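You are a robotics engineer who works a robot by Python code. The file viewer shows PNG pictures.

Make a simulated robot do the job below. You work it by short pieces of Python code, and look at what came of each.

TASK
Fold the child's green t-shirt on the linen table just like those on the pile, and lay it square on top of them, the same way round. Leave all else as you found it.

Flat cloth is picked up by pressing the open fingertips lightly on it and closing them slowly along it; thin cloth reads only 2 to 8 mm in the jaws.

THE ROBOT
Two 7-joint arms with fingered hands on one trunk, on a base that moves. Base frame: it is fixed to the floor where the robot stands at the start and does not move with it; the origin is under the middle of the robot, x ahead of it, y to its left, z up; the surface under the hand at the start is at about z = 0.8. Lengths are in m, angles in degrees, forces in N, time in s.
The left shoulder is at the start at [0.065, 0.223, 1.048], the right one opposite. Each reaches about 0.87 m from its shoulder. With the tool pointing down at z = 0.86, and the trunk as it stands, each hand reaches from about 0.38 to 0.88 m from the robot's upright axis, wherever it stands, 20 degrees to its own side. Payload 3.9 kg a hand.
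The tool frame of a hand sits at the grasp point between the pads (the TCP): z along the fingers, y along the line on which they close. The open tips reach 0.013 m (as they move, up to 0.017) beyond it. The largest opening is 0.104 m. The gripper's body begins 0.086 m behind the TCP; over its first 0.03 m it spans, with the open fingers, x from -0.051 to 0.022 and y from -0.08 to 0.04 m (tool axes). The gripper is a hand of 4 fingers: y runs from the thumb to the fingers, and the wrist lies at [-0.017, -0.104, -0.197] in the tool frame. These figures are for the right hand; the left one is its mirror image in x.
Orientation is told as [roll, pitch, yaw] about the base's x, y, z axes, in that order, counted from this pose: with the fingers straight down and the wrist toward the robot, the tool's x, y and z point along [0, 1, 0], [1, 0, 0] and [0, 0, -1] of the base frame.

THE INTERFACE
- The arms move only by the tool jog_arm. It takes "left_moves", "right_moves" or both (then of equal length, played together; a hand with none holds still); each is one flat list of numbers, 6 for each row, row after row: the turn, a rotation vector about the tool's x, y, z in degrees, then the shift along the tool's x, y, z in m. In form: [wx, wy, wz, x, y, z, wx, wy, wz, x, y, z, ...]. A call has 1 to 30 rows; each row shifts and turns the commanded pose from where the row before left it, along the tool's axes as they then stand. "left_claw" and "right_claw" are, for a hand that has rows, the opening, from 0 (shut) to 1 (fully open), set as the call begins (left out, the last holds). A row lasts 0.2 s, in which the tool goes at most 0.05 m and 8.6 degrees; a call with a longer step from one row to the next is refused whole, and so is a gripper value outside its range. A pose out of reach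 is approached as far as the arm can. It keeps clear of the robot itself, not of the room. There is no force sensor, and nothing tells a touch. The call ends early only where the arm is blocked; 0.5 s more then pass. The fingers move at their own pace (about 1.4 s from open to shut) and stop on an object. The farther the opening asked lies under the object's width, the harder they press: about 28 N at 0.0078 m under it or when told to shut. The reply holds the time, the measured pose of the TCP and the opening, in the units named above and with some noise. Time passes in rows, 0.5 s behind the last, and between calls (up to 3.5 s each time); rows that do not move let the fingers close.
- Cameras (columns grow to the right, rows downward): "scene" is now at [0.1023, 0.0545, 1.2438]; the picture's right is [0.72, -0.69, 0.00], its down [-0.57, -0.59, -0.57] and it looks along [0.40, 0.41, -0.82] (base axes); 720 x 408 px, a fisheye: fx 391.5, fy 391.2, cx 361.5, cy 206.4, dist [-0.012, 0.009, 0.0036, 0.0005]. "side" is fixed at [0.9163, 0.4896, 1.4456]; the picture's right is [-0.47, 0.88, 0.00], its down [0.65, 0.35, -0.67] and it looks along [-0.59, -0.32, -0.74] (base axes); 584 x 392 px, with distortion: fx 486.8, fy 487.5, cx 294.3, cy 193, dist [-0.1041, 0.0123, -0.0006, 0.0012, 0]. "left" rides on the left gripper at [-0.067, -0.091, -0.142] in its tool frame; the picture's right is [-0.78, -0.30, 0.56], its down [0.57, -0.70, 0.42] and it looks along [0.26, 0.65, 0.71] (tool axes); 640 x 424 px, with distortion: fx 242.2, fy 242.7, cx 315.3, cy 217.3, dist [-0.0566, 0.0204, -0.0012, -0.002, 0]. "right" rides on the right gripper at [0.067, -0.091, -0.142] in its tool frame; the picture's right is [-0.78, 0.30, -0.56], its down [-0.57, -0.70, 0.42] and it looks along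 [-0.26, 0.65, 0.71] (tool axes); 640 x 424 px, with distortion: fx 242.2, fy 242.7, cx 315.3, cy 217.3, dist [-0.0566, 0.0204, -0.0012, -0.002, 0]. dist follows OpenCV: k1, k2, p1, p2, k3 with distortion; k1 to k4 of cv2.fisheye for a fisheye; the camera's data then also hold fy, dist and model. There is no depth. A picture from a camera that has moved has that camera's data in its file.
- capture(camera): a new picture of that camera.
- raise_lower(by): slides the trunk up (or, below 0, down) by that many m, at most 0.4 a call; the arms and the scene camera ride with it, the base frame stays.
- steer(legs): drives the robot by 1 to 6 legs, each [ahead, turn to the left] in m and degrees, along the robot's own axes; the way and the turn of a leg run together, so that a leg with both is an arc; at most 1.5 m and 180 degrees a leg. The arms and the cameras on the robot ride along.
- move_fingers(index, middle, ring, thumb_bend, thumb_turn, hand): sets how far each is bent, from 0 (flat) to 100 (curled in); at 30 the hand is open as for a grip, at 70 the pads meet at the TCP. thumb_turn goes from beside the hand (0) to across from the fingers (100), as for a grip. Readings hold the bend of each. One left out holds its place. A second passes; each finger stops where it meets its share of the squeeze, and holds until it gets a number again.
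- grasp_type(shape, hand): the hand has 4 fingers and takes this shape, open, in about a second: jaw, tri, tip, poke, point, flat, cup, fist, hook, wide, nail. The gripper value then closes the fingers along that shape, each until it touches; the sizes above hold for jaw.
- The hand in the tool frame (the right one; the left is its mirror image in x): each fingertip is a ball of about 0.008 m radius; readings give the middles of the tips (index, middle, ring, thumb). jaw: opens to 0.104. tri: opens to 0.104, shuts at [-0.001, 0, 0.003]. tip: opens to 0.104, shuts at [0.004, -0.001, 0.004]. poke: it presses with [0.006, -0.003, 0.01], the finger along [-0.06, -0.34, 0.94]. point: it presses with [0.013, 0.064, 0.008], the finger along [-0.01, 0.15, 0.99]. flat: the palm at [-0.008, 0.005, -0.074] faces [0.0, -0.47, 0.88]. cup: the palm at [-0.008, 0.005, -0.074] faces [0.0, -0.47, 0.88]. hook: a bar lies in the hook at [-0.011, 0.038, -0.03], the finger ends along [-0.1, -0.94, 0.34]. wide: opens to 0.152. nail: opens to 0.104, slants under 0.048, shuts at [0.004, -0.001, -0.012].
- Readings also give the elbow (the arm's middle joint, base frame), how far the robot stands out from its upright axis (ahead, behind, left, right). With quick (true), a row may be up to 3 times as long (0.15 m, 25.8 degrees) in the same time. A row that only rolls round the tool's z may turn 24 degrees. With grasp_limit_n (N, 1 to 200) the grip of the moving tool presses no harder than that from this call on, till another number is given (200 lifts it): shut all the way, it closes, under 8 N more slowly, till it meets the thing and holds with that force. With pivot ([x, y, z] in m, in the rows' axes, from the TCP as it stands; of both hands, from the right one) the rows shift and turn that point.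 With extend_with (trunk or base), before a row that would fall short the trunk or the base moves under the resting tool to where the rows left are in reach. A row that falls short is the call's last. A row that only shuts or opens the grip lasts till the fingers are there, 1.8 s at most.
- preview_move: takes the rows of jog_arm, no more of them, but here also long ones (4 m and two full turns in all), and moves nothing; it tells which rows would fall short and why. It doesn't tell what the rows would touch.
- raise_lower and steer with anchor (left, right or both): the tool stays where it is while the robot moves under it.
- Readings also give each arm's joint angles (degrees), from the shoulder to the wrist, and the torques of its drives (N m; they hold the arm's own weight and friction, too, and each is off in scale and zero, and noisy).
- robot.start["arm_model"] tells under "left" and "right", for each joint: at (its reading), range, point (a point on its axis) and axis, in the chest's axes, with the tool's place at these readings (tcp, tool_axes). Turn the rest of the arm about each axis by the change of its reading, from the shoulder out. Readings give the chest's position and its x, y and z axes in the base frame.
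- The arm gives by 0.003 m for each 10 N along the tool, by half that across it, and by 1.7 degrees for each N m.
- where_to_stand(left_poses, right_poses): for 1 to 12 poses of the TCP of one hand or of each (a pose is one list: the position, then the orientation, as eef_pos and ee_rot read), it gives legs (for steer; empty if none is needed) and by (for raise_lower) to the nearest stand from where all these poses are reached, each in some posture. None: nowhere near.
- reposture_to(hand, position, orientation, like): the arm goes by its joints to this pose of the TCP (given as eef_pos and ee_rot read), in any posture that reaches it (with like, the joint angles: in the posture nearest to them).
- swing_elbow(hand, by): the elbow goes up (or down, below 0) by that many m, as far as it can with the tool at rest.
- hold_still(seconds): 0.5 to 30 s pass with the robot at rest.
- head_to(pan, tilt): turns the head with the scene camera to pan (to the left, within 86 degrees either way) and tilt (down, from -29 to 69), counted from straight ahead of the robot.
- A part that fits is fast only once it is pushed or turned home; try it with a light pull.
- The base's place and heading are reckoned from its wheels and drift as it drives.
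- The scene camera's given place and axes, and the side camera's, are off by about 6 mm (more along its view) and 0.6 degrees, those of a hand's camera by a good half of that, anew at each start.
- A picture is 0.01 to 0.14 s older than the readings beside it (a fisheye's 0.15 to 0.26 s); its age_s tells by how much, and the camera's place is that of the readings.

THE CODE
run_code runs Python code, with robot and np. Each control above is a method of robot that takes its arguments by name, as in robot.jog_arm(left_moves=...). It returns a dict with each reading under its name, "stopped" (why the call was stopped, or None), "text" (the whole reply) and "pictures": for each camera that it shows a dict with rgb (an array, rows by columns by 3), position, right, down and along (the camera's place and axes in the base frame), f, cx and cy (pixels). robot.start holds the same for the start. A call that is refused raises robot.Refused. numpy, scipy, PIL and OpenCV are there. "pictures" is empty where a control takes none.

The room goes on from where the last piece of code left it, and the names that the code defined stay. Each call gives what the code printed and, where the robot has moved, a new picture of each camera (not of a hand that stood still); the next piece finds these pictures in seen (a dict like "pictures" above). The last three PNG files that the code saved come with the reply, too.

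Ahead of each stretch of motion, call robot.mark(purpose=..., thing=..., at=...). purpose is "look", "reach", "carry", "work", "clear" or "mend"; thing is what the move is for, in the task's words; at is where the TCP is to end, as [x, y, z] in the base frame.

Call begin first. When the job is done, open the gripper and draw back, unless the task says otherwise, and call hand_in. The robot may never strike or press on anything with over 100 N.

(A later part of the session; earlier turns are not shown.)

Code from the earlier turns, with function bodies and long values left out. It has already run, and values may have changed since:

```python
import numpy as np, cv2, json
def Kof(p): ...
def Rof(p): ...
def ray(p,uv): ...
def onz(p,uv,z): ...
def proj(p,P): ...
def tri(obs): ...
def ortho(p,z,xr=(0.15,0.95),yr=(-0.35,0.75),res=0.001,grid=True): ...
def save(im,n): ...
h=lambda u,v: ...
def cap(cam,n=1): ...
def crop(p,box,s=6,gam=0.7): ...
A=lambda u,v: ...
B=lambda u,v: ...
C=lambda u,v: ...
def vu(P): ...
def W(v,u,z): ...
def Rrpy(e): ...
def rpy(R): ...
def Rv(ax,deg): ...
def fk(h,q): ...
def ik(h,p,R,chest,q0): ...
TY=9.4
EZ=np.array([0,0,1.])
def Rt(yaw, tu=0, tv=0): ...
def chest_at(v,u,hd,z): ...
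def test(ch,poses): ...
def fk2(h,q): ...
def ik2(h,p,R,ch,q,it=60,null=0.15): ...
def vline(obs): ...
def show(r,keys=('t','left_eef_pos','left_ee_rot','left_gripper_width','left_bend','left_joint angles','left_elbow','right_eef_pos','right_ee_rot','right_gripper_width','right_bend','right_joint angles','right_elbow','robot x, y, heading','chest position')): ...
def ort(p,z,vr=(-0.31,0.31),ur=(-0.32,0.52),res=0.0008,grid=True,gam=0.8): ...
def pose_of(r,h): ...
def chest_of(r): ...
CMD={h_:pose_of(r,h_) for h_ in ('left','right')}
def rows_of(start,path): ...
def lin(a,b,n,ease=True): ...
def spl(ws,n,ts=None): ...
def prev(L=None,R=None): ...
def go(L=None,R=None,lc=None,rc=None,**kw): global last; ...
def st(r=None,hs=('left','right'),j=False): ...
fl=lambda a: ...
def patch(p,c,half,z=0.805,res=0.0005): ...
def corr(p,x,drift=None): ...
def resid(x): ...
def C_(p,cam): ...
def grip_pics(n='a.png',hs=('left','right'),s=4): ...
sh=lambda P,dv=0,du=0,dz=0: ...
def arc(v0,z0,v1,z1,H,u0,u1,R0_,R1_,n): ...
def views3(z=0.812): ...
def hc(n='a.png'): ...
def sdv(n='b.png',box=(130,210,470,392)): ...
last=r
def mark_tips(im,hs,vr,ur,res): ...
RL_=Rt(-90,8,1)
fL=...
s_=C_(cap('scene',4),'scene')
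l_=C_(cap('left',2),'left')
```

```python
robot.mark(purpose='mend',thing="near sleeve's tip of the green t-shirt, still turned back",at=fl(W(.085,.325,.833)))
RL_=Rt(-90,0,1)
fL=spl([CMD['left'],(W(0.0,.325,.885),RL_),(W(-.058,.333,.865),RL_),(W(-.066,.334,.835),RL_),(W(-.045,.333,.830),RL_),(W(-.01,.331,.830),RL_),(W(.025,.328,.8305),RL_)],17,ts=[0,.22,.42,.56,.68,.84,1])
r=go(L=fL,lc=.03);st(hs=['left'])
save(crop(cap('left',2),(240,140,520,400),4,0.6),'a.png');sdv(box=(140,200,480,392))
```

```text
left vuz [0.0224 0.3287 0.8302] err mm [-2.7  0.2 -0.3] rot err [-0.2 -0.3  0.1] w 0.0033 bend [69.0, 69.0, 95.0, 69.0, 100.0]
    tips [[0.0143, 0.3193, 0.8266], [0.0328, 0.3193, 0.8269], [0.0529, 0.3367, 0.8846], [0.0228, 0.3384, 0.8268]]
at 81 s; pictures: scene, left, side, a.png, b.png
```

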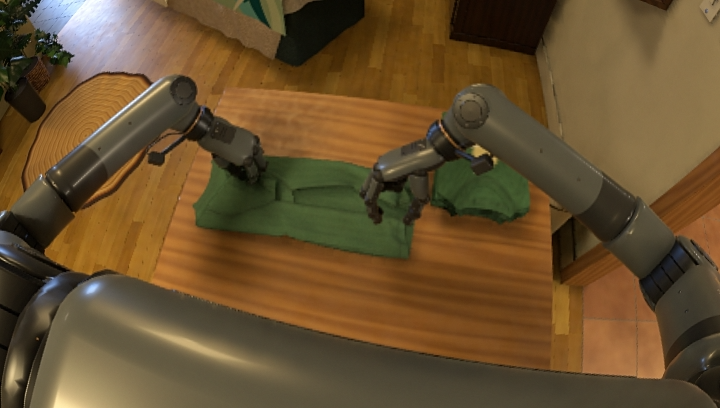

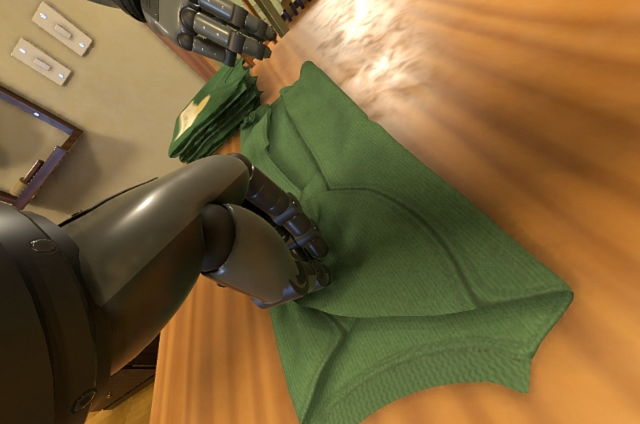

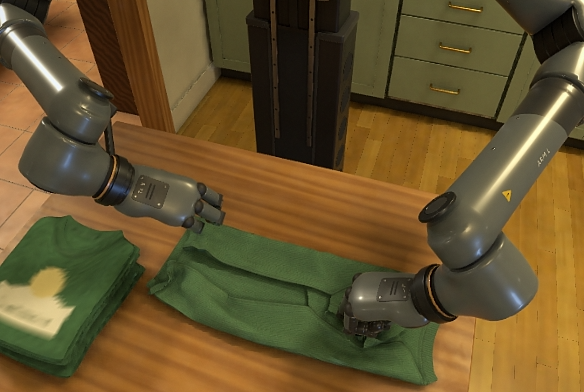

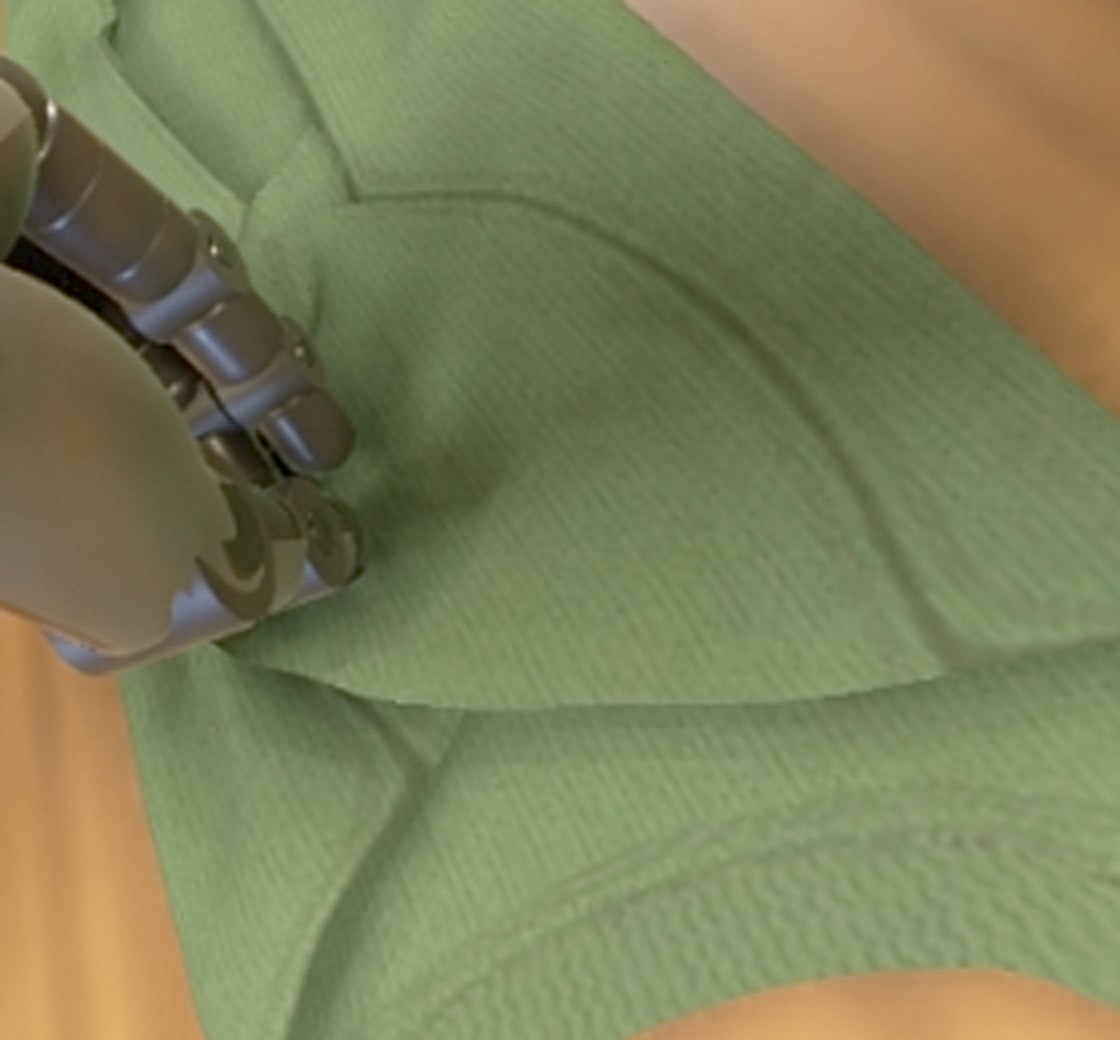

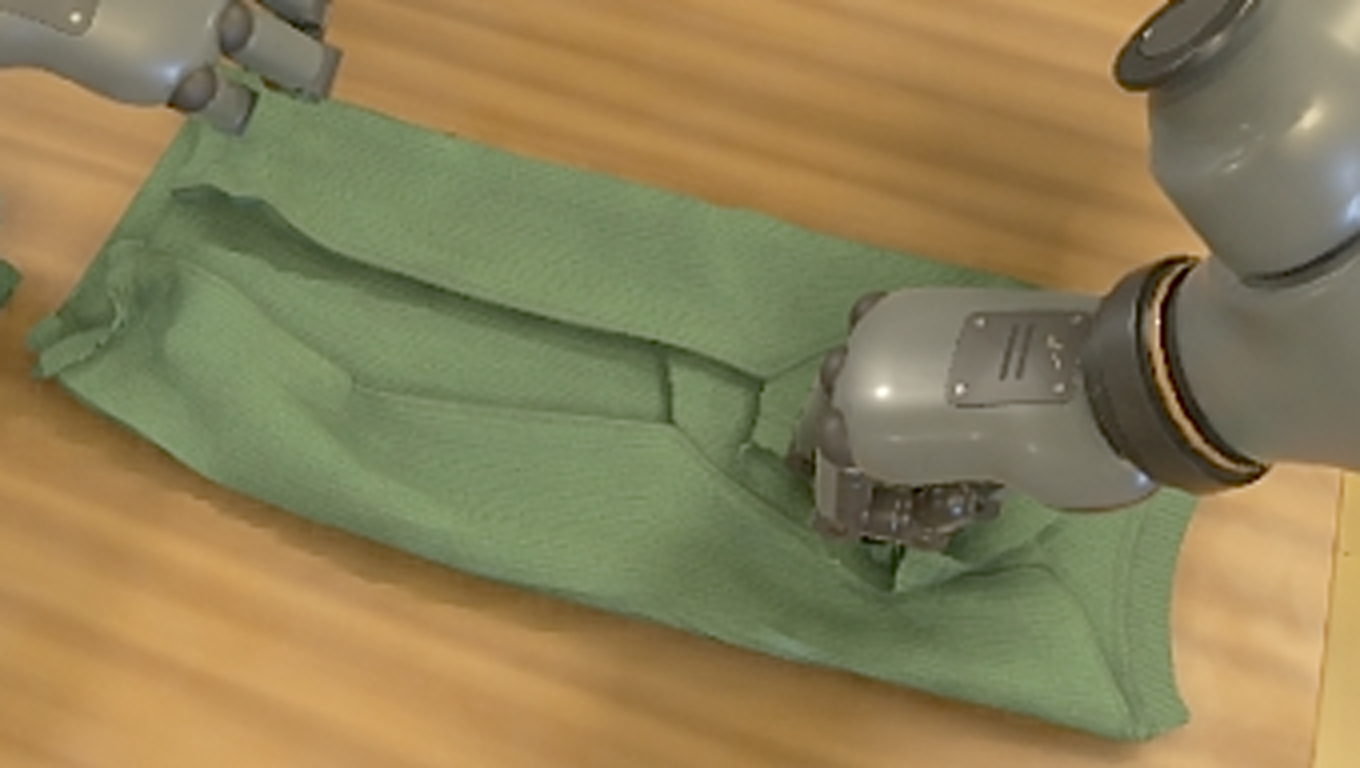

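```python
def Rh(h,face,s,ro,pt=0,lev=0):
    sg=1 if h=='right' else -1
    R=Rrpy([0,0,face+sg*s+TY])
    lat=Rv(EZ,face+TY)@np.array([0,1,0.])
    out=-sg*lat
    Ra=R@Rv([0,1,0],ro);Rb=R@Rv([0,1,0],-ro)
    R=Ra if (-Ra[:,2])@out>(-Rb[:,2])@out else Rb
    return Rv(lat,pt)@R@Rv([1,0,0],lev)
ch=chest_of(last);HD=np.degrees(np.arctan2(ch[1][1,0],ch[1][0,0]))-TY;print('heading rel',HD,ch[0])
def hyp(P,hd,z):
    Rz=Rv(EZ,HD-hd);c=ch[0]
    return (Rz@(P[0]-c)+c+(c[2]-z)*EZ,Rz@P[1])
def pair(vl,vr,u,z,s=15,ro=10,pt=0): return (W(vl,u,z),Rh('left',90,s,ro,pt)),(W(vr,u,z),Rh('right',90,s,ro,pt))
def ikq(hd,z,pr,q0=None):
    c=(np.r_[ch[0][:2],z],Rv(EZ,hd+TY));out=[]
    for h_,P in zip(('left','right'),pr):
        q,e,el=ik2(h_,*P,c,np.array([45,30,-40,90,40,-75,20.]) if h_=='left' else np.array([45,35,-55,80,70,-65,-40.]),it=60,null=0.1)
        out.append(f'{h_[0]} e={e:.3f} {q.round(0)} el={(c[1].T@(el-c[0])).round(2)}')
    return ' | '.join(out)
for z in (1.2,1.277):
  for hd in (0,15,30):
    print('hem',z,hd,ikq(hd,z,pair(-.058,.05,.035,.816)))
  for hd in (35,50,60):
    print('col',z,hd,ikq(hd,z,pair(-.06,.055,.40,.82)))
    print('rel',z,hd,ikq(hd,z,pair(-.058,.05,.37,.845,pt=35)))
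    print('up ',z,hd,ikq(hd,z,pair(-.06,.055,.30,1.08)))
```

```text
heading rel -3.1249796205244964 [0.192  0.0736 1.2772]
hem 1.2 0 l e=0.000 [ -16.  -19.  -53.   96.  -62. -107.  112.] el=[ 0.02  0.11 -0.26] | r e=0.000 [ 46.  34. -54.  92.  91. -74. -50.] el=[ 0.3  -0.34 -0.15]
hem 1.2 15 l e=0.000 [  -9.  -20.  -63.   86.  -56. -107.  112.] el=[ 0.05  0.1  -0.26] | r e=0.000 [ 30.  54. -43. 107.  92. -69. -46.] el=[ 0.22 -0.43 -0.14]
hem 1.2 30 l e=0.000 [   4.  -21.  -77.   78.  -39. -110.  117.] el=[ 0.09  0.09 -0.26] | r e=0.000 [  8.  73. -28. 118.  99. -59. -46.] el=[ 0.12 -0.49 -0.09]
col 1.2 35 l e=0.000 [  9.  15. -44. 108. -20. -93.  88.] el=[ 0.14  0.27 -0.28] | r e=0.000 [ 49.  25. -49.  74.  77. -62. -27.] el=[ 0.32 -0.29 -0.15]
rel 1.2 35 l e=0.000 [ 17.  29. -36. 117.  31. -93.  99.] el=[ 0.18  0.34 -0.24] | r e=0.000 [ 71.  11. -64.  44.  86. -86. -18.] el=[ 0.36 -0.19 -0.08]
up  1.2 35 l e=0.000 [112.  51. -90. 136.  79. -94. 150.] el=[0.33 0.32 0.16] | r e=0.000 [ 58.  52. -35. 106.  97. -80.  -7.] el=[ 0.31 -0.4  -0.05]
col 1.2 50 l e=0.000 [ 22.   7. -56.  97. -15. -90.  89.] el=[ 0.2   0.23 -0.26] | r e=0.000 [ 34.  46. -40.  92.  78. -58. -19.] el=[ 0.25 -0.4  -0.16]
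rel 1.2 50 l e=0.000 [ 31.  17. -48. 103.  32. -91.  95.] el=[ 0.25  0.27 -0.23] | r e=0.000 [ 58.  41. -59.  75.  87. -85.  -6.] el=[ 0.33 -0.35 -0.09]
up  1.2 50 l e=0.000 [111.  33. -85. 124.  75. -93. 143.] el=[0.35 0.23 0.14] | r e=0.000 [ 35.  74. -15. 119. 104. -76.  -5.] el=[ 0.2  -0.48 -0.04]
col 1.2 60 l e=0.000 [ 30.   2. -64.  89.  -9. -88.  91.] el=[ 0.23  0.19 -0.25] | r e=0.000 [ 22.  59. -33. 101.  81. -53. -16.] el=[ 0.18 -0.46 -0.14]
rel 1.2 60 l e=0.000 [ 39.   8. -55.  94.  35. -88.  93.] el=[ 0.27  0.22 -0.21] | r e=0.000 [ 47.  56. -52.  88.  88. -83.  -2.] el=[ 0.27 -0.42 -0.09]
up  1.2 60 l e=0.000 [110.  22. -81. 116.  72. -93. 137.] el=[0.36 0.18 0.12] | r e=0.000 [  2.  88.  14. 123. 112. -69.  -8.] el=[ 0.1  -0.51 -0.  ]
hem 1.277 0 l e=0.000 [ -12.  -13.  -52.   86.  -53. -102.  123.] el=[ 0.03  0.13 -0.27] | r e=0.000 [ 43.  28. -57.  81.  88. -70. -58.] el=[ 0.29 -0.31 -0.18]
hem 1.277 15 l e=0.000 [  -3.  -15.  -64.   77.  -46. -102.  124.] el=[ 0.07  0.12 -0.27] | r e=0.000 [ 28.  47. -48.  97.  89. -65. -53.] el=[ 0.22 -0.41 -0.17]
hem 1.277 30 l e=0.000 [   5.  -19.  -77.   68.  -36. -101.  125.] el=[ 0.1   0.1  -0.26] | r e=0.000 [ 10.  65. -36. 108.  94. -56. -53.] el=[ 0.13 -0.48 -0.13]
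col 1.277 35 l e=0.000 [  7.  15. -46.  97. -22. -82.  94.] el=[ 0.13  0.27 -0.28] | r e=0.000 [ 48.  18. -51.  60.  78. -56. -37.] el=[ 0.31 -0.26 -0.17]
rel 1.277 35 l e=0.000 [ 11.  22. -36. 106.  22. -84.  92.] el=[ 0.15  0.31 -0.26] | r e=0.013 [ 70.   3. -72.  28.  90. -78. -27.] el=[ 0.35 -0.15 -0.1 ]
up  1.277 35 l e=0.002 [  10.  -21.  -43.  114.  -50. -113.   62.] el=[ 0.13  0.1  -0.26] | r e=0.000 [ 50.  50. -37. 107.  90. -75. -11.] el=[ 0.29 -0.4  -0.09]
col 1.277 50 l e=0.000 [ 19.   6. -58.  85. -18. -79.  94.] el=[ 0.18  0.22 -0.27] | r e=0.000 [ 33.  40. -43.  81.  77. -53. -27.] el=[ 0.25 -0.37 -0.18]
rel 1.277 50 l e=0.000 [ 24.  12. -48.  93.  25. -82.  89.] el=[ 0.21  0.25 -0.25] | r e=0.000 [ 53.  33. -59.  64.  81. -80. -12.] el=[ 0.32 -0.32 -0.13]
up  1.277 50 l e=0.006 [  19.  -21.  -53.  105.  -37. -113.   69.] el=[ 0.16  0.09 -0.24] | r e=0.000 [ 28.  71. -19. 120.  97. -69.  -9.] el=[ 0.19 -0.48 -0.07]
col 1.277 60 l e=0.000 [ 27.   0. -66.  77. -13. -76.  95.] el=[ 0.21  0.19 -0.25] | r e=0.000 [ 21.  52. -37.  91.  79. -48. -24.] el=[ 0.19 -0.43 -0.17]
rel 1.277 60 l e=0.000 [ 33.   5. -56.  83.  29. -79.  88.] el=[ 0.25  0.21 -0.23] | r e=0.000 [ 42.  48. -53.  78.  82. -79.  -7.] el=[ 0.27 -0.4  -0.13]
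up  1.277 60 l e=0.007 [  28.  -21.  -59.   99.  -25. -113.   75.] el=[ 0.19  0.09 -0.23] | r e=0.000 [ -2.  87.   5. 125. 106. -60. -12.] el=[ 0.1  -0.51 -0.01]
at 81 s; pictures: none, as the robot has not moved
```

```python
def pv(L,R):
    r=robot.preview_move(left_moves=rows_of(CMD['left'],L),right_moves=rows_of(CMD['right'],R));print('   ',[l for l in r['text'].split('\n') if 'fingertips' not in l])
def pr2(vl,vr,u,z,sl,sr,rl,rr,pt=0,ul=None): return (W(vl,u if ul is None else ul,z),Rh('left',90,sl,rl,pt)),(W(vr,u,z),Rh('right',90,sr,rr,pt))
for sl in (25,35,45):
    g=pr2(-.058,.048,.035,.816,sl,8,5,8)
    L=[(W(.07,.325,.86),Rt(-90)),(W(0,.24,.90),Rt(-30)),(W(-.06,.13,.89),Rt(25)),sh(g[0],dz=.04),g[0]]
    R=[CMD['right'],(W(.05,.04,.90),g[1][1]),sh(g[1],dz=.06),sh(g[1],dz=.04),g[1]]
    for u,z,pt in [(.05,.88,5),(.12,.94,15),(.2,.965,20)]:
        a,b=pr2(-.058,.048,u,z,sl,8,5,8,pt);L.append(a);R.append(b)
    print(sl);pv(L,R)
```

```text
25
    ['every row is in reach']
35
    ["left hand would fall short: row 8 (row 8: the arm would meet the robot's body; short by 0.013 m and 1.0 degrees; another posture of the arm reaches the last pose; with extend_with the robot looks for a place from which the rows are in reach)"]
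45
    ["left hand would fall short: row 8 (row 8: the arm would meet the robot's body; short by 0.042 m and 2.0 degrees; the last pose is in reach with the trunk moved by -0.05 m; with extend_with the robot looks for a place from which the rows are in reach)"]
at 81 s; pictures: scene, side
```

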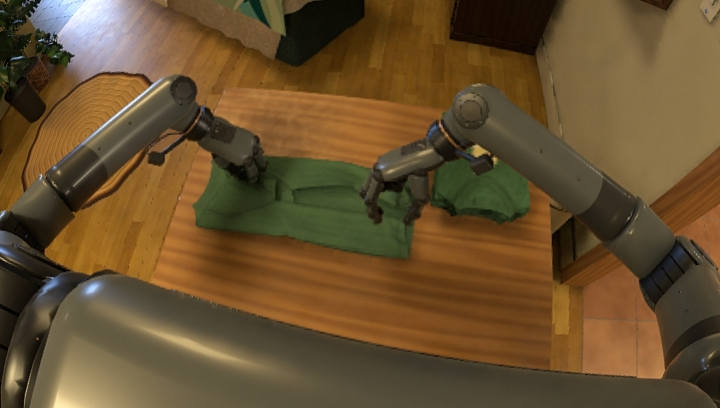

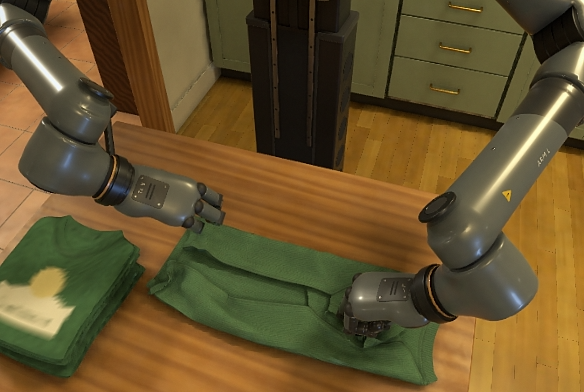

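```python
def trial(hd,z,sl,rl=5,sr=8,rr=8):
    g=pr2(-.058,.048,.035,.816,sl,sr,rl,rr)
    L=[hyp(sh(g[0],dz=.07,du=.1),hd,z),hyp(sh(g[0],dz=.04),hd,z),hyp(g[0],hd,z)]
    R=[hyp(sh(g[1],dz=.08),hd,z),hyp(sh(g[1],dz=.04),hd,z),hyp(g[1],hd,z)]
    for u,zz,pt in [(.06,.88,0),(.12,.94,0),(.2,.965,5),(.29,.94,20),(.35,.88,32),(.37,.845,35),(.43,.85,20),(.40,.82,0)]:
        a,b=pr2(-.058,.048,u,zz,sl,sr,rl,rr,pt);L.append(hyp(a,hd,z));R.append(hyp(b,hd,z))
    L=[(W(.07,.325,.88),Rt(-90)),(W(0,.24,.93),Rt(-30))]+L;R=[CMD['right'],sh(CMD['right'],dz=.03)]+R
    print(hd,z,sl);pv(L,R)
for hd in (15,25,35):
    for z in (1.22,1.277):
        trial(hd,z,30)
```

```text
15 1.22 30
    ["left hand would fall short: row 4, 6, 7, 8 (row 4: the arm would meet the robot's body; short by 0.044 m and 0.0 degrees; another posture of the arm reaches the last pose; with extend_with the robot looks for a place from which the rows are in reach)", 'right hand would fall short: row 10, 11, 12, 13 (row 10: the arm is stretched; short by 0.019 m and 3.0 degrees; another posture of the arm reaches the last pose; with extend_with the robot looks for a place from which the rows are in reach)']
15 1.277 30
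    ['right hand would fall short: row 10, 11, 12, 13 (row 10: the arm is stretched; short by 0.031 m and 4.0 degrees; the last pose is in reach with the trunk moved by -0.05 m; with extend_with the robot looks for a place from which the rows are in reach)']
25 1.22 30
    ['right hand would fall short: row 11, 12 (row 11: the arm is stretched; short by 0.017 m and 1.0 degrees; another posture of the arm reaches the last pose; with extend_with the robot looks for a place from which the rows are in reach)']
25 1.277 30
    ['right hand would fall short: row 11, 12, 13 (row 11: the arm is stretched; short by 0.035 m and 3.0 degrees; another posture of the arm reaches the last pose; with extend_with the robot looks for a place from which the rows are in reach)']
35 1.22 30
    ["left hand would fall short: row 3, 4, 5, 6, 7, 8 (row 3: the arm would meet the robot's body; short by 0.022 m and 3.0 degrees; another posture of the arm reaches the last pose; with extend_with the robot looks for a place from which the rows are in reach)"]
35 1.277 30
    ["left hand would fall short: row 4 (row 4: the arm would meet the robot's body; short by 0.034 m and 0.0 degrees; the last pose is in reach with the trunk moved by -0.05 m; with extend_with the robot looks for a place from which the rows are in reach)"]
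at 81 s; pictures: scene, side
```

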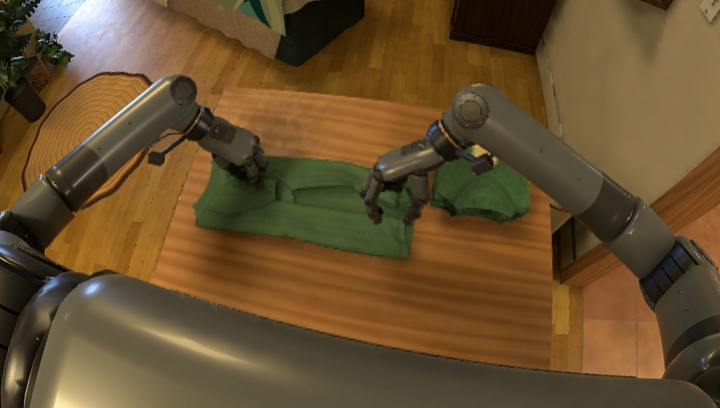

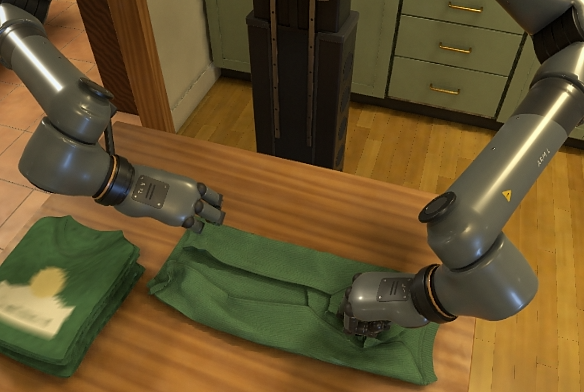

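```python
def trial2(sl,rl,sr,rr,hd2,z=1.277):
    g=pr2(-.056,.046,.035,.816,sl,sr,rl,rr)
    L=[(W(.07,.325,.86),Rt(-90)),(W(0,.24,.90),Rt(-30)),(W(-.06,.13,.89),Rt(25)),sh(g[0],dz=.04),g[0]]
    R=[CMD['right'],(W(.05,.04,.90),g[1][1]),sh(g[1],dz=.06),sh(g[1],dz=.04),g[1]]
    for u,zz,pt,hd in [(.07,.88,0,HD),(.12,.93,0,HD),(.19,.955,0,HD),(.19,.955,0,10),(.19,.955,0,25),(.19,.955,0,38),(.19,.955,0,hd2),(.29,.94,20,hd2),(.35,.88,38,hd2),(.37,.845,45,hd2),(.43,.85,30,hd2),(.40,.86,0,hd2),(.40,.82,0,hd2),(.37,.92,-10,hd2),(.30,1.0,-20,hd2),(.25,1.06,-25,hd2)]:
        a,b=pr2(-.056,.046,u,zz,sl,sr,rl,rr,pt);L.append(hyp(a,hd,z));R.append(hyp(b,hd,z))
    print(sl,rl,sr,rr,hd2);pv(L,R)
trial2(22,6,12,8,50);trial2(28,6,8,8,50);trial2(22,6,12,8,55)
```

```text
22 6 12 8 50
    ["left hand would fall short: row 12, 21 (row 12: the arm would meet the robot's body; short by 0.075 m and 11.0 degrees; the last pose is in reach with the trunk moved by -0.1 m; with extend_with the robot looks for a place from which the rows are in reach)"]
28 6 8 8 50
    ["left hand would fall short: row 21 (row 21: the arm would meet the robot's body; short by 0.033 m and 2.0 degrees; the last pose is in reach with the trunk moved by -0.1 m; with extend_with the robot looks for a place from which the rows are in reach)"]
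22 6 12 8 55
    ["left hand would fall short: row 12, 13, 21 (row 12: the arm would meet the robot's body; short by 0.11 m and 15.0 degrees; the last pose is in reach with the trunk moved by -0.1 m; with extend_with the robot looks for a place from which the rows are in reach)"]
at 81 s; pictures: scene, side
```

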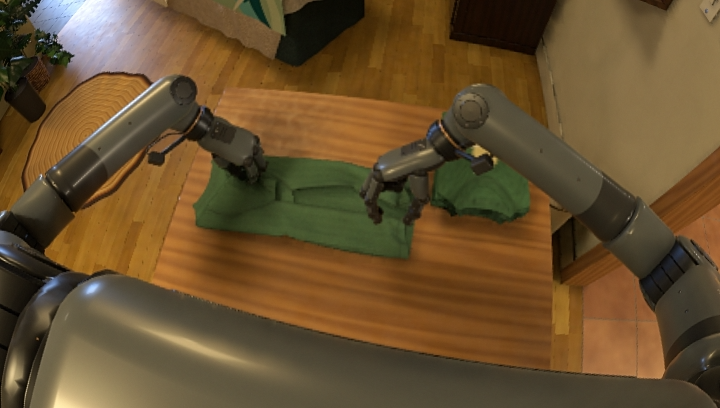

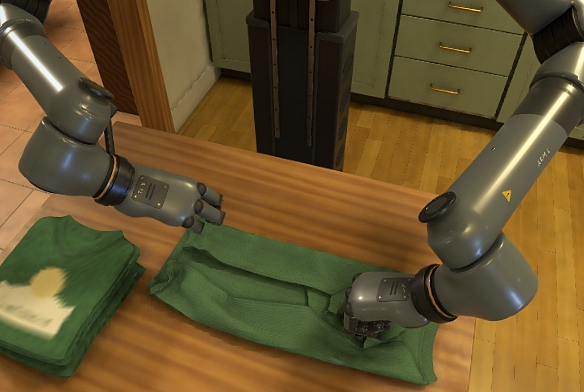

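```python
SP=dict(sl=28,sr=8,rl=6,rr=8)
g=pr2(-.054,.047,.037,.86,**SP)
Lp=spl([CMD['left'],(W(.055,.325,.832),RL_),(W(.082,.322,.84),RL_),(W(.08,.305,.875),Rt(-80)),(W(.02,.25,.905),Rt(-35)),(W(-.05,.15,.90),Rt(20)),g[0]],30,ts=[0,.1,.18,.28,.52,.78,1])
Rp=[CMD['right']]*6+spl([CMD['right'],(W(.03,.038,.895),Rh('right',90,5,14)),g[1]],12)+[g[1]]*12
prev(L=Lp,R=Rp)
```

```text
left_moves 30 max turn 8.4 max step 0.02
right_moves 30 max turn 3.0 max step 0.015
every row is in reach
left fingertips at the last pose, as now bent (base frame): [[0.568, 0.138, 0.857], [0.55, 0.144, 0.855], [0.522, 0.137, 0.91], [0.554, 0.123, 0.857]]
right fingertips at the last pose, as now bent (base frame): [[0.644, 0.168, 0.857], [0.663, 0.174, 0.854], [0.697, 0.153, 0.909], [0.667, 0.125, 0.857]]
at 81 s; pictures: scene, side
```

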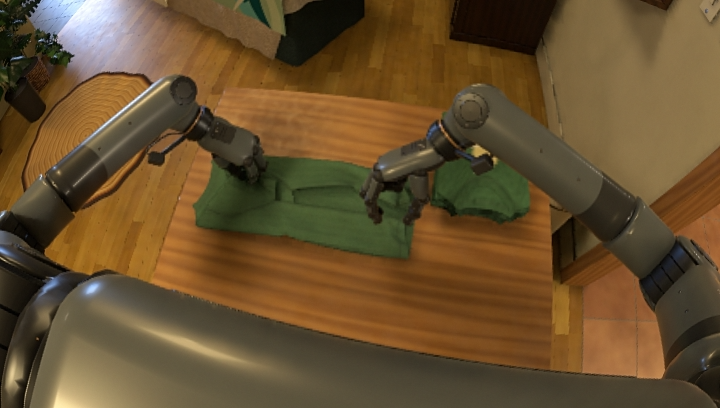

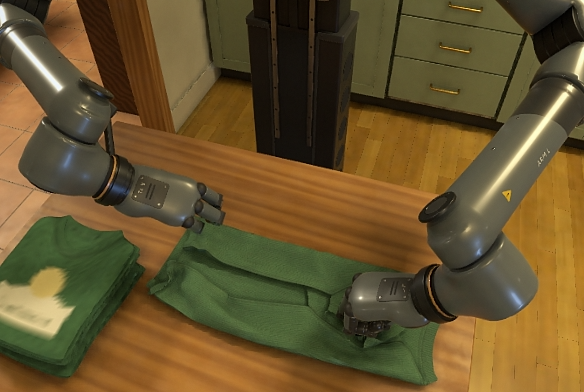

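```python
r=go(L=Lp[:12],R=Rp[:12])
save(crop(cap('left',2),(330,130,640,424),3,0.6),'a.png');views3(0.812);
```

```text
at 84 s; pictures: scene, right, left, side, a.png, c.png
```

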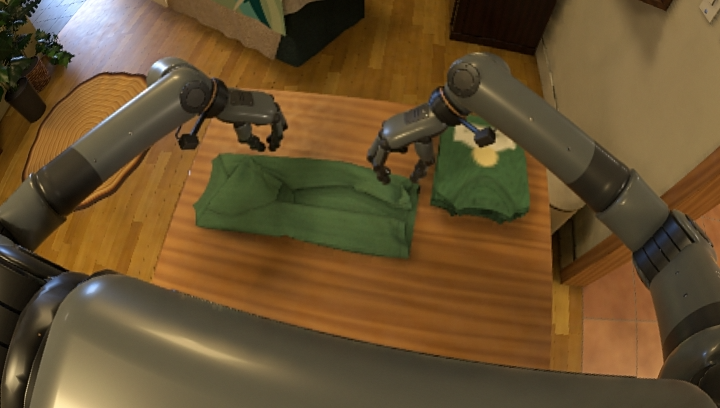

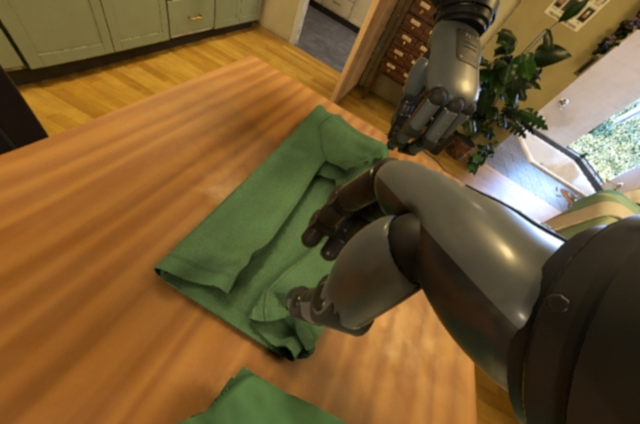

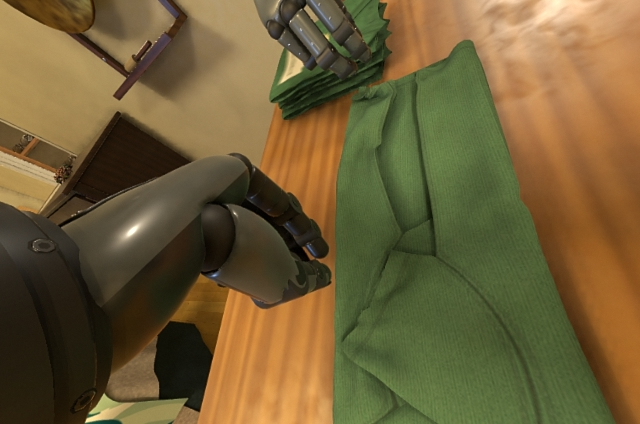

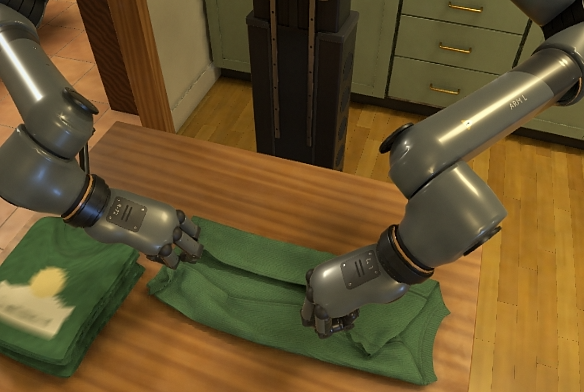

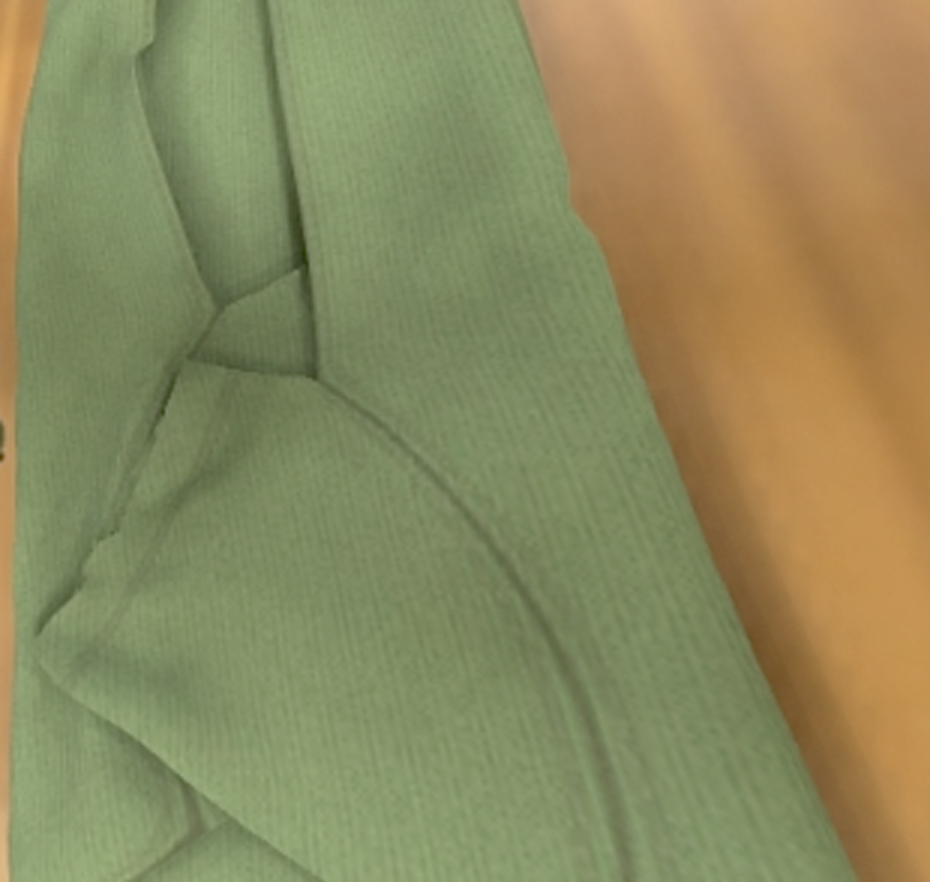

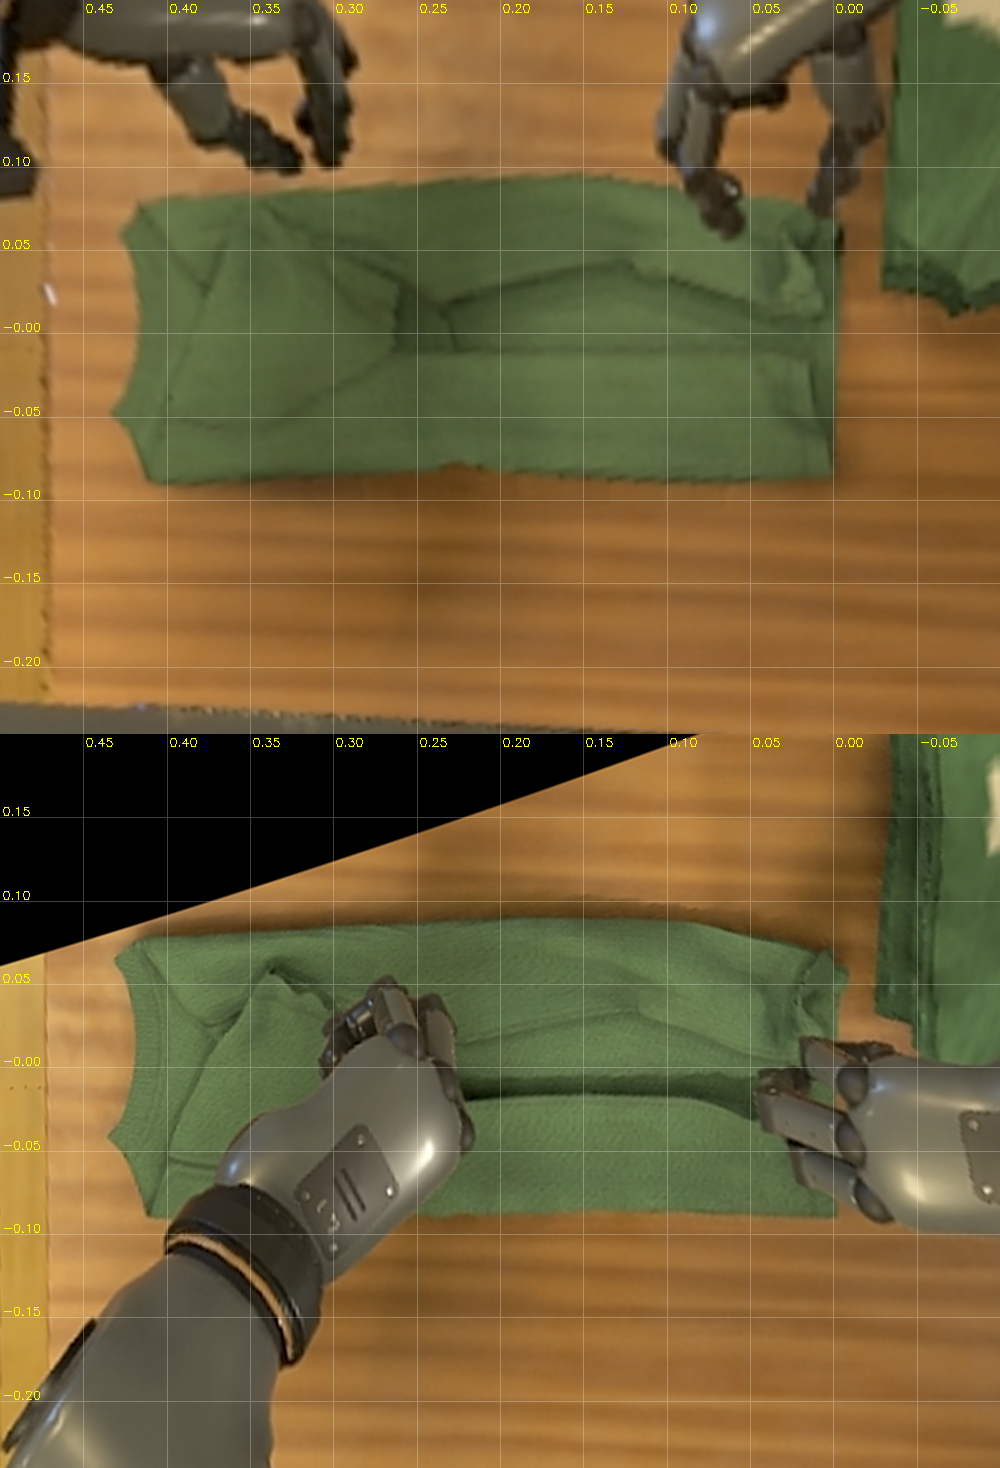

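```python
robot.mark(purpose='reach',thing="hem corners of the green t-shirt",at=fl(W(.047,.037,.815)))
r=go(L=Lp[12:],R=Rp[12:],lc=.47,rc=.47);st(j=True)
l_=C_(cap('left',2),'left');r_=C_(cap('right',2),'right')
vr=(-.13,.13);ur=(-.06,.2)
a=mark_tips(ort(l_,.81,vr=vr,ur=ur,res=.0004),['left','right'],vr,ur,.0004)
b=mark_tips(ort(r_,.81,vr=vr,ur=ur,res=.0004),['left','right'],vr,ur,.0004)
save(np.hstack([a,b]),'a.png')
```

```text
left vuz [-0.056   0.0373  0.8597] err mm [-2.   0.  -0.3] rot err [0.  0.  0.3] w 0.0479 bend [51.0, 51.0, 95.0, 53.0, 100.0]
    tips [[-0.0315, 0.0607, 0.857], [-0.0501, 0.0705, 0.8539], [-0.0908, 0.0481, 0.9109], [-0.0706, 0.0081, 0.8565]]
    q [-7.1, -3.9, -56.0, 99.9, -45.3, -108.9, 109.7] tq [4.57, -5.52, -0.93, 8.48, -1.61, 0.09, -0.08] elbow [0.2253, 0.2565, 0.9925] chest z 1.2764
right vuz [0.0481 0.0375 0.8602] err mm [1.  0.6 0.2] rot err [-0.  0.  0.] w 0.047 bend [51.0, 51.0, 95.0, 53.0, 100.0]
    tips [[0.0336, 0.0673, 0.857], [0.0534, 0.0706, 0.855], [0.0863, 0.0353, 0.9098], [0.0515, 0.0046, 0.8572]]
    q [43.6, 30.4, -57.0, 90.2, 84.7, -67.9, -46.7] tq [16.83, 1.11, 7.13, 5.26, -0.03, 0.52, -0.08] elbow [0.5209, -0.2113, 1.1029] chest z 1.2764
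at 88 s; pictures: scene, right, left, side, a.png
```

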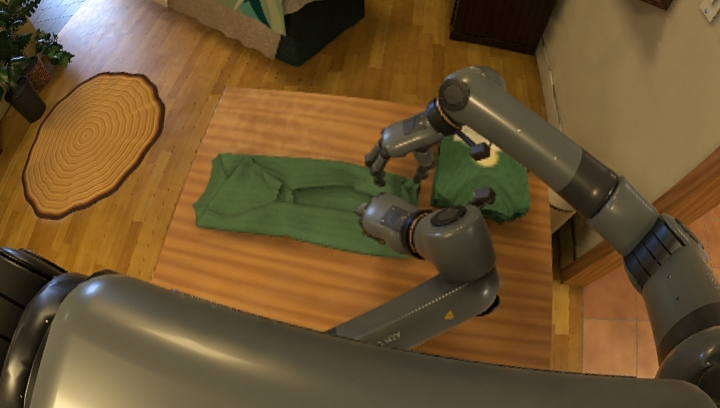

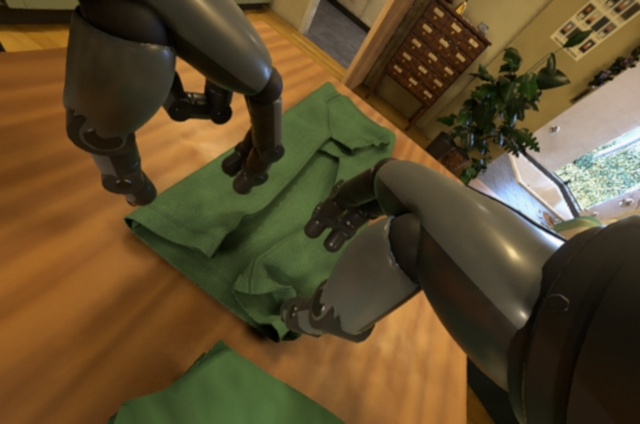

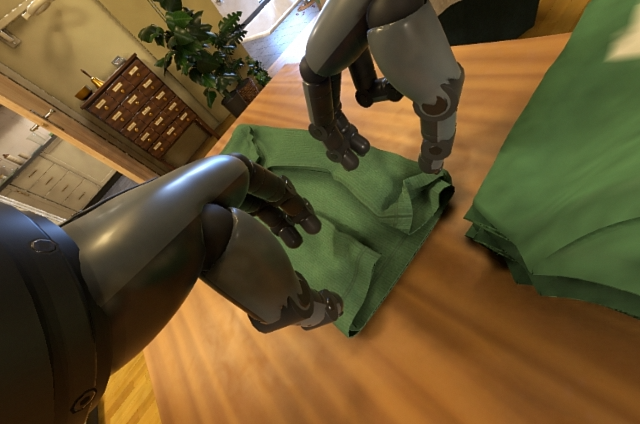

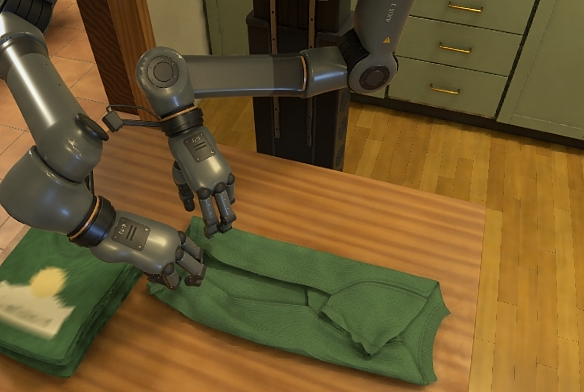

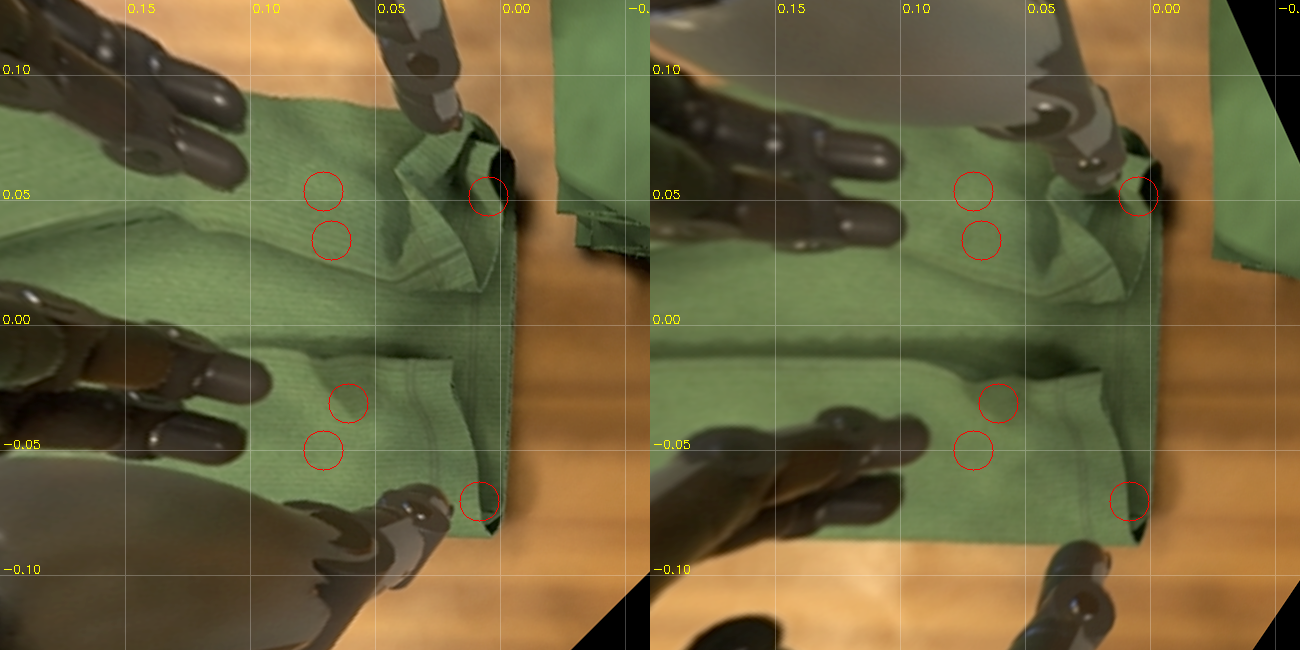

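```python
g=pr2(-.052,.046,.037,.8135,ul=.039,**SP)
r=go(L=lin(CMD['left'],g[0],6),R=lin(CMD['right'],g[1],6));st(j=True)
```

```text
left vuz [-0.0557  0.0412  0.8164] err mm [-4.   1.5  2.9] rot err [-0.2 -0.1  0.4] w 0.0482 bend [51.0, 52.0, 95.0, 52.0, 100.0]
    tips [[-0.0313, 0.0644, 0.8138], [-0.0496, 0.0744, 0.8127], [-0.0907, 0.0519, 0.8676], [-0.0706, 0.0114, 0.8138]]
    q [-5.3, -0.5, -57.0, 94.7, -40.4, -105.0, 116.3] tq [1.96, -3.55, -0.47, 5.72, -0.08, -0.01, -0.21] elbow [0.2317, 0.2749, 0.9914] chest z 1.2786
right vuz [0.0471 0.0392 0.8173] err mm [0.8 2.4 3.8] rot err [-0.3 -0.1 -0. ] w 0.047 bend [51.0, 53.0, 95.0, 53.0, 100.0]
    tips [[0.0327, 0.0691, 0.8142], [0.0533, 0.071, 0.8125], [0.0853, 0.0368, 0.8669], [0.0506, 0.0064, 0.8142]]
    q [42.1, 27.0, -58.9, 83.2, 84.0, -64.8, -52.0] tq [13.79, 1.69, 4.81, 4.29, -0.35, 0.41, -0.14] elbow [0.514, -0.1984, 1.0923] chest z 1.2786
at 90 s; pictures: scene, right, left, side
```

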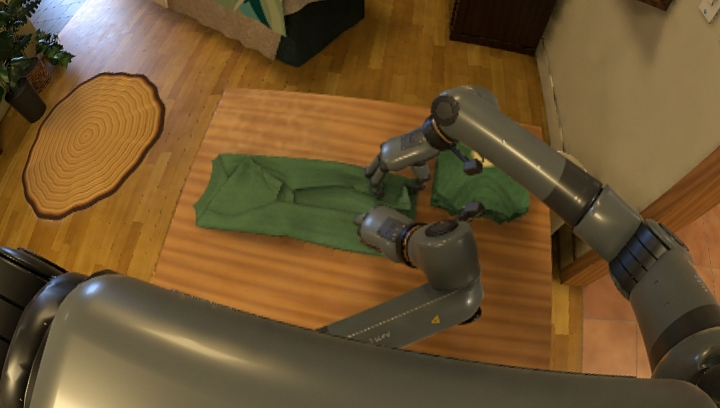

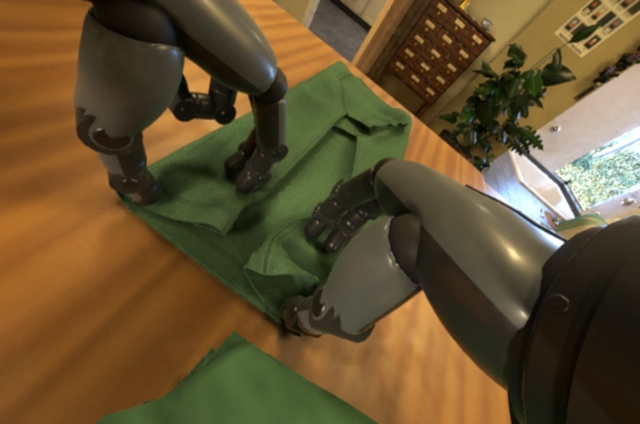

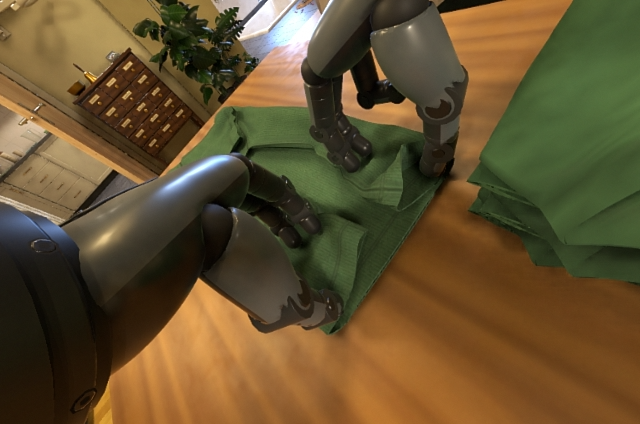

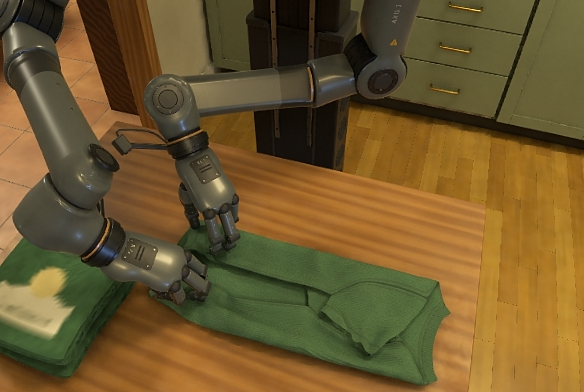

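```python
for c in (.34,.22,.11):
    r=go(L=[sh(CMD['left'],dv=.002)],R=[CMD['right']],lc=c,rc=c)
r=go(L=[CMD['left']]*2,R=[CMD['right']]*2,lc=0,rc=0);st(j=True)
save(np.hstack([crop(cap('left',2),(240,100,500,380),3,0.6),crop(cap('right',2),(100,100,380,380),3,0.6)]),'a.png');views3(.81);
```

```text
left vuz [-0.0486  0.0414  0.8155] err mm [-2.9  1.9  2. ] rot err [-0.1 -0.1  0.4] w 0.0051 bend [69.0, 70.0, 100.0, 69.0, 100.0]
    tips [[-0.0373, 0.0463, 0.8119], [-0.0551, 0.0535, 0.8129], [-0.083, 0.0552, 0.8754], [-0.0508, 0.0352, 0.8144]]
    q [-4.6, -0.9, -56.3, 94.0, -40.0, -104.8, 116.0] tq [4.03, -4.66, -0.35, 6.99, -0.72, 0.06, -0.14] elbow [0.2322, 0.2751, 0.9897] chest z 1.2785
right vuz [0.0476 0.0389 0.8152] err mm [1.3 2.2 1.7] rot err [-0.1 -0.2 -0. ] w 0.0057 bend [68.0, 70.0, 100.0, 69.0, 100.0]
    tips [[0.0377, 0.0484, 0.8124], [0.056, 0.05, 0.8101], [0.0866, 0.0395, 0.8742], [0.047, 0.0339, 0.8147]]
    q [42.1, 27.0, -59.0, 83.2, 83.8, -64.9, -51.8] tq [14.89, 1.81, 5.36, 5.16, -0.35, 0.36, -0.05] elbow [0.5169, -0.202, 1.0943] chest z 1.2785
at 94 s; pictures: scene, right, left, side, a.png, c.png
```

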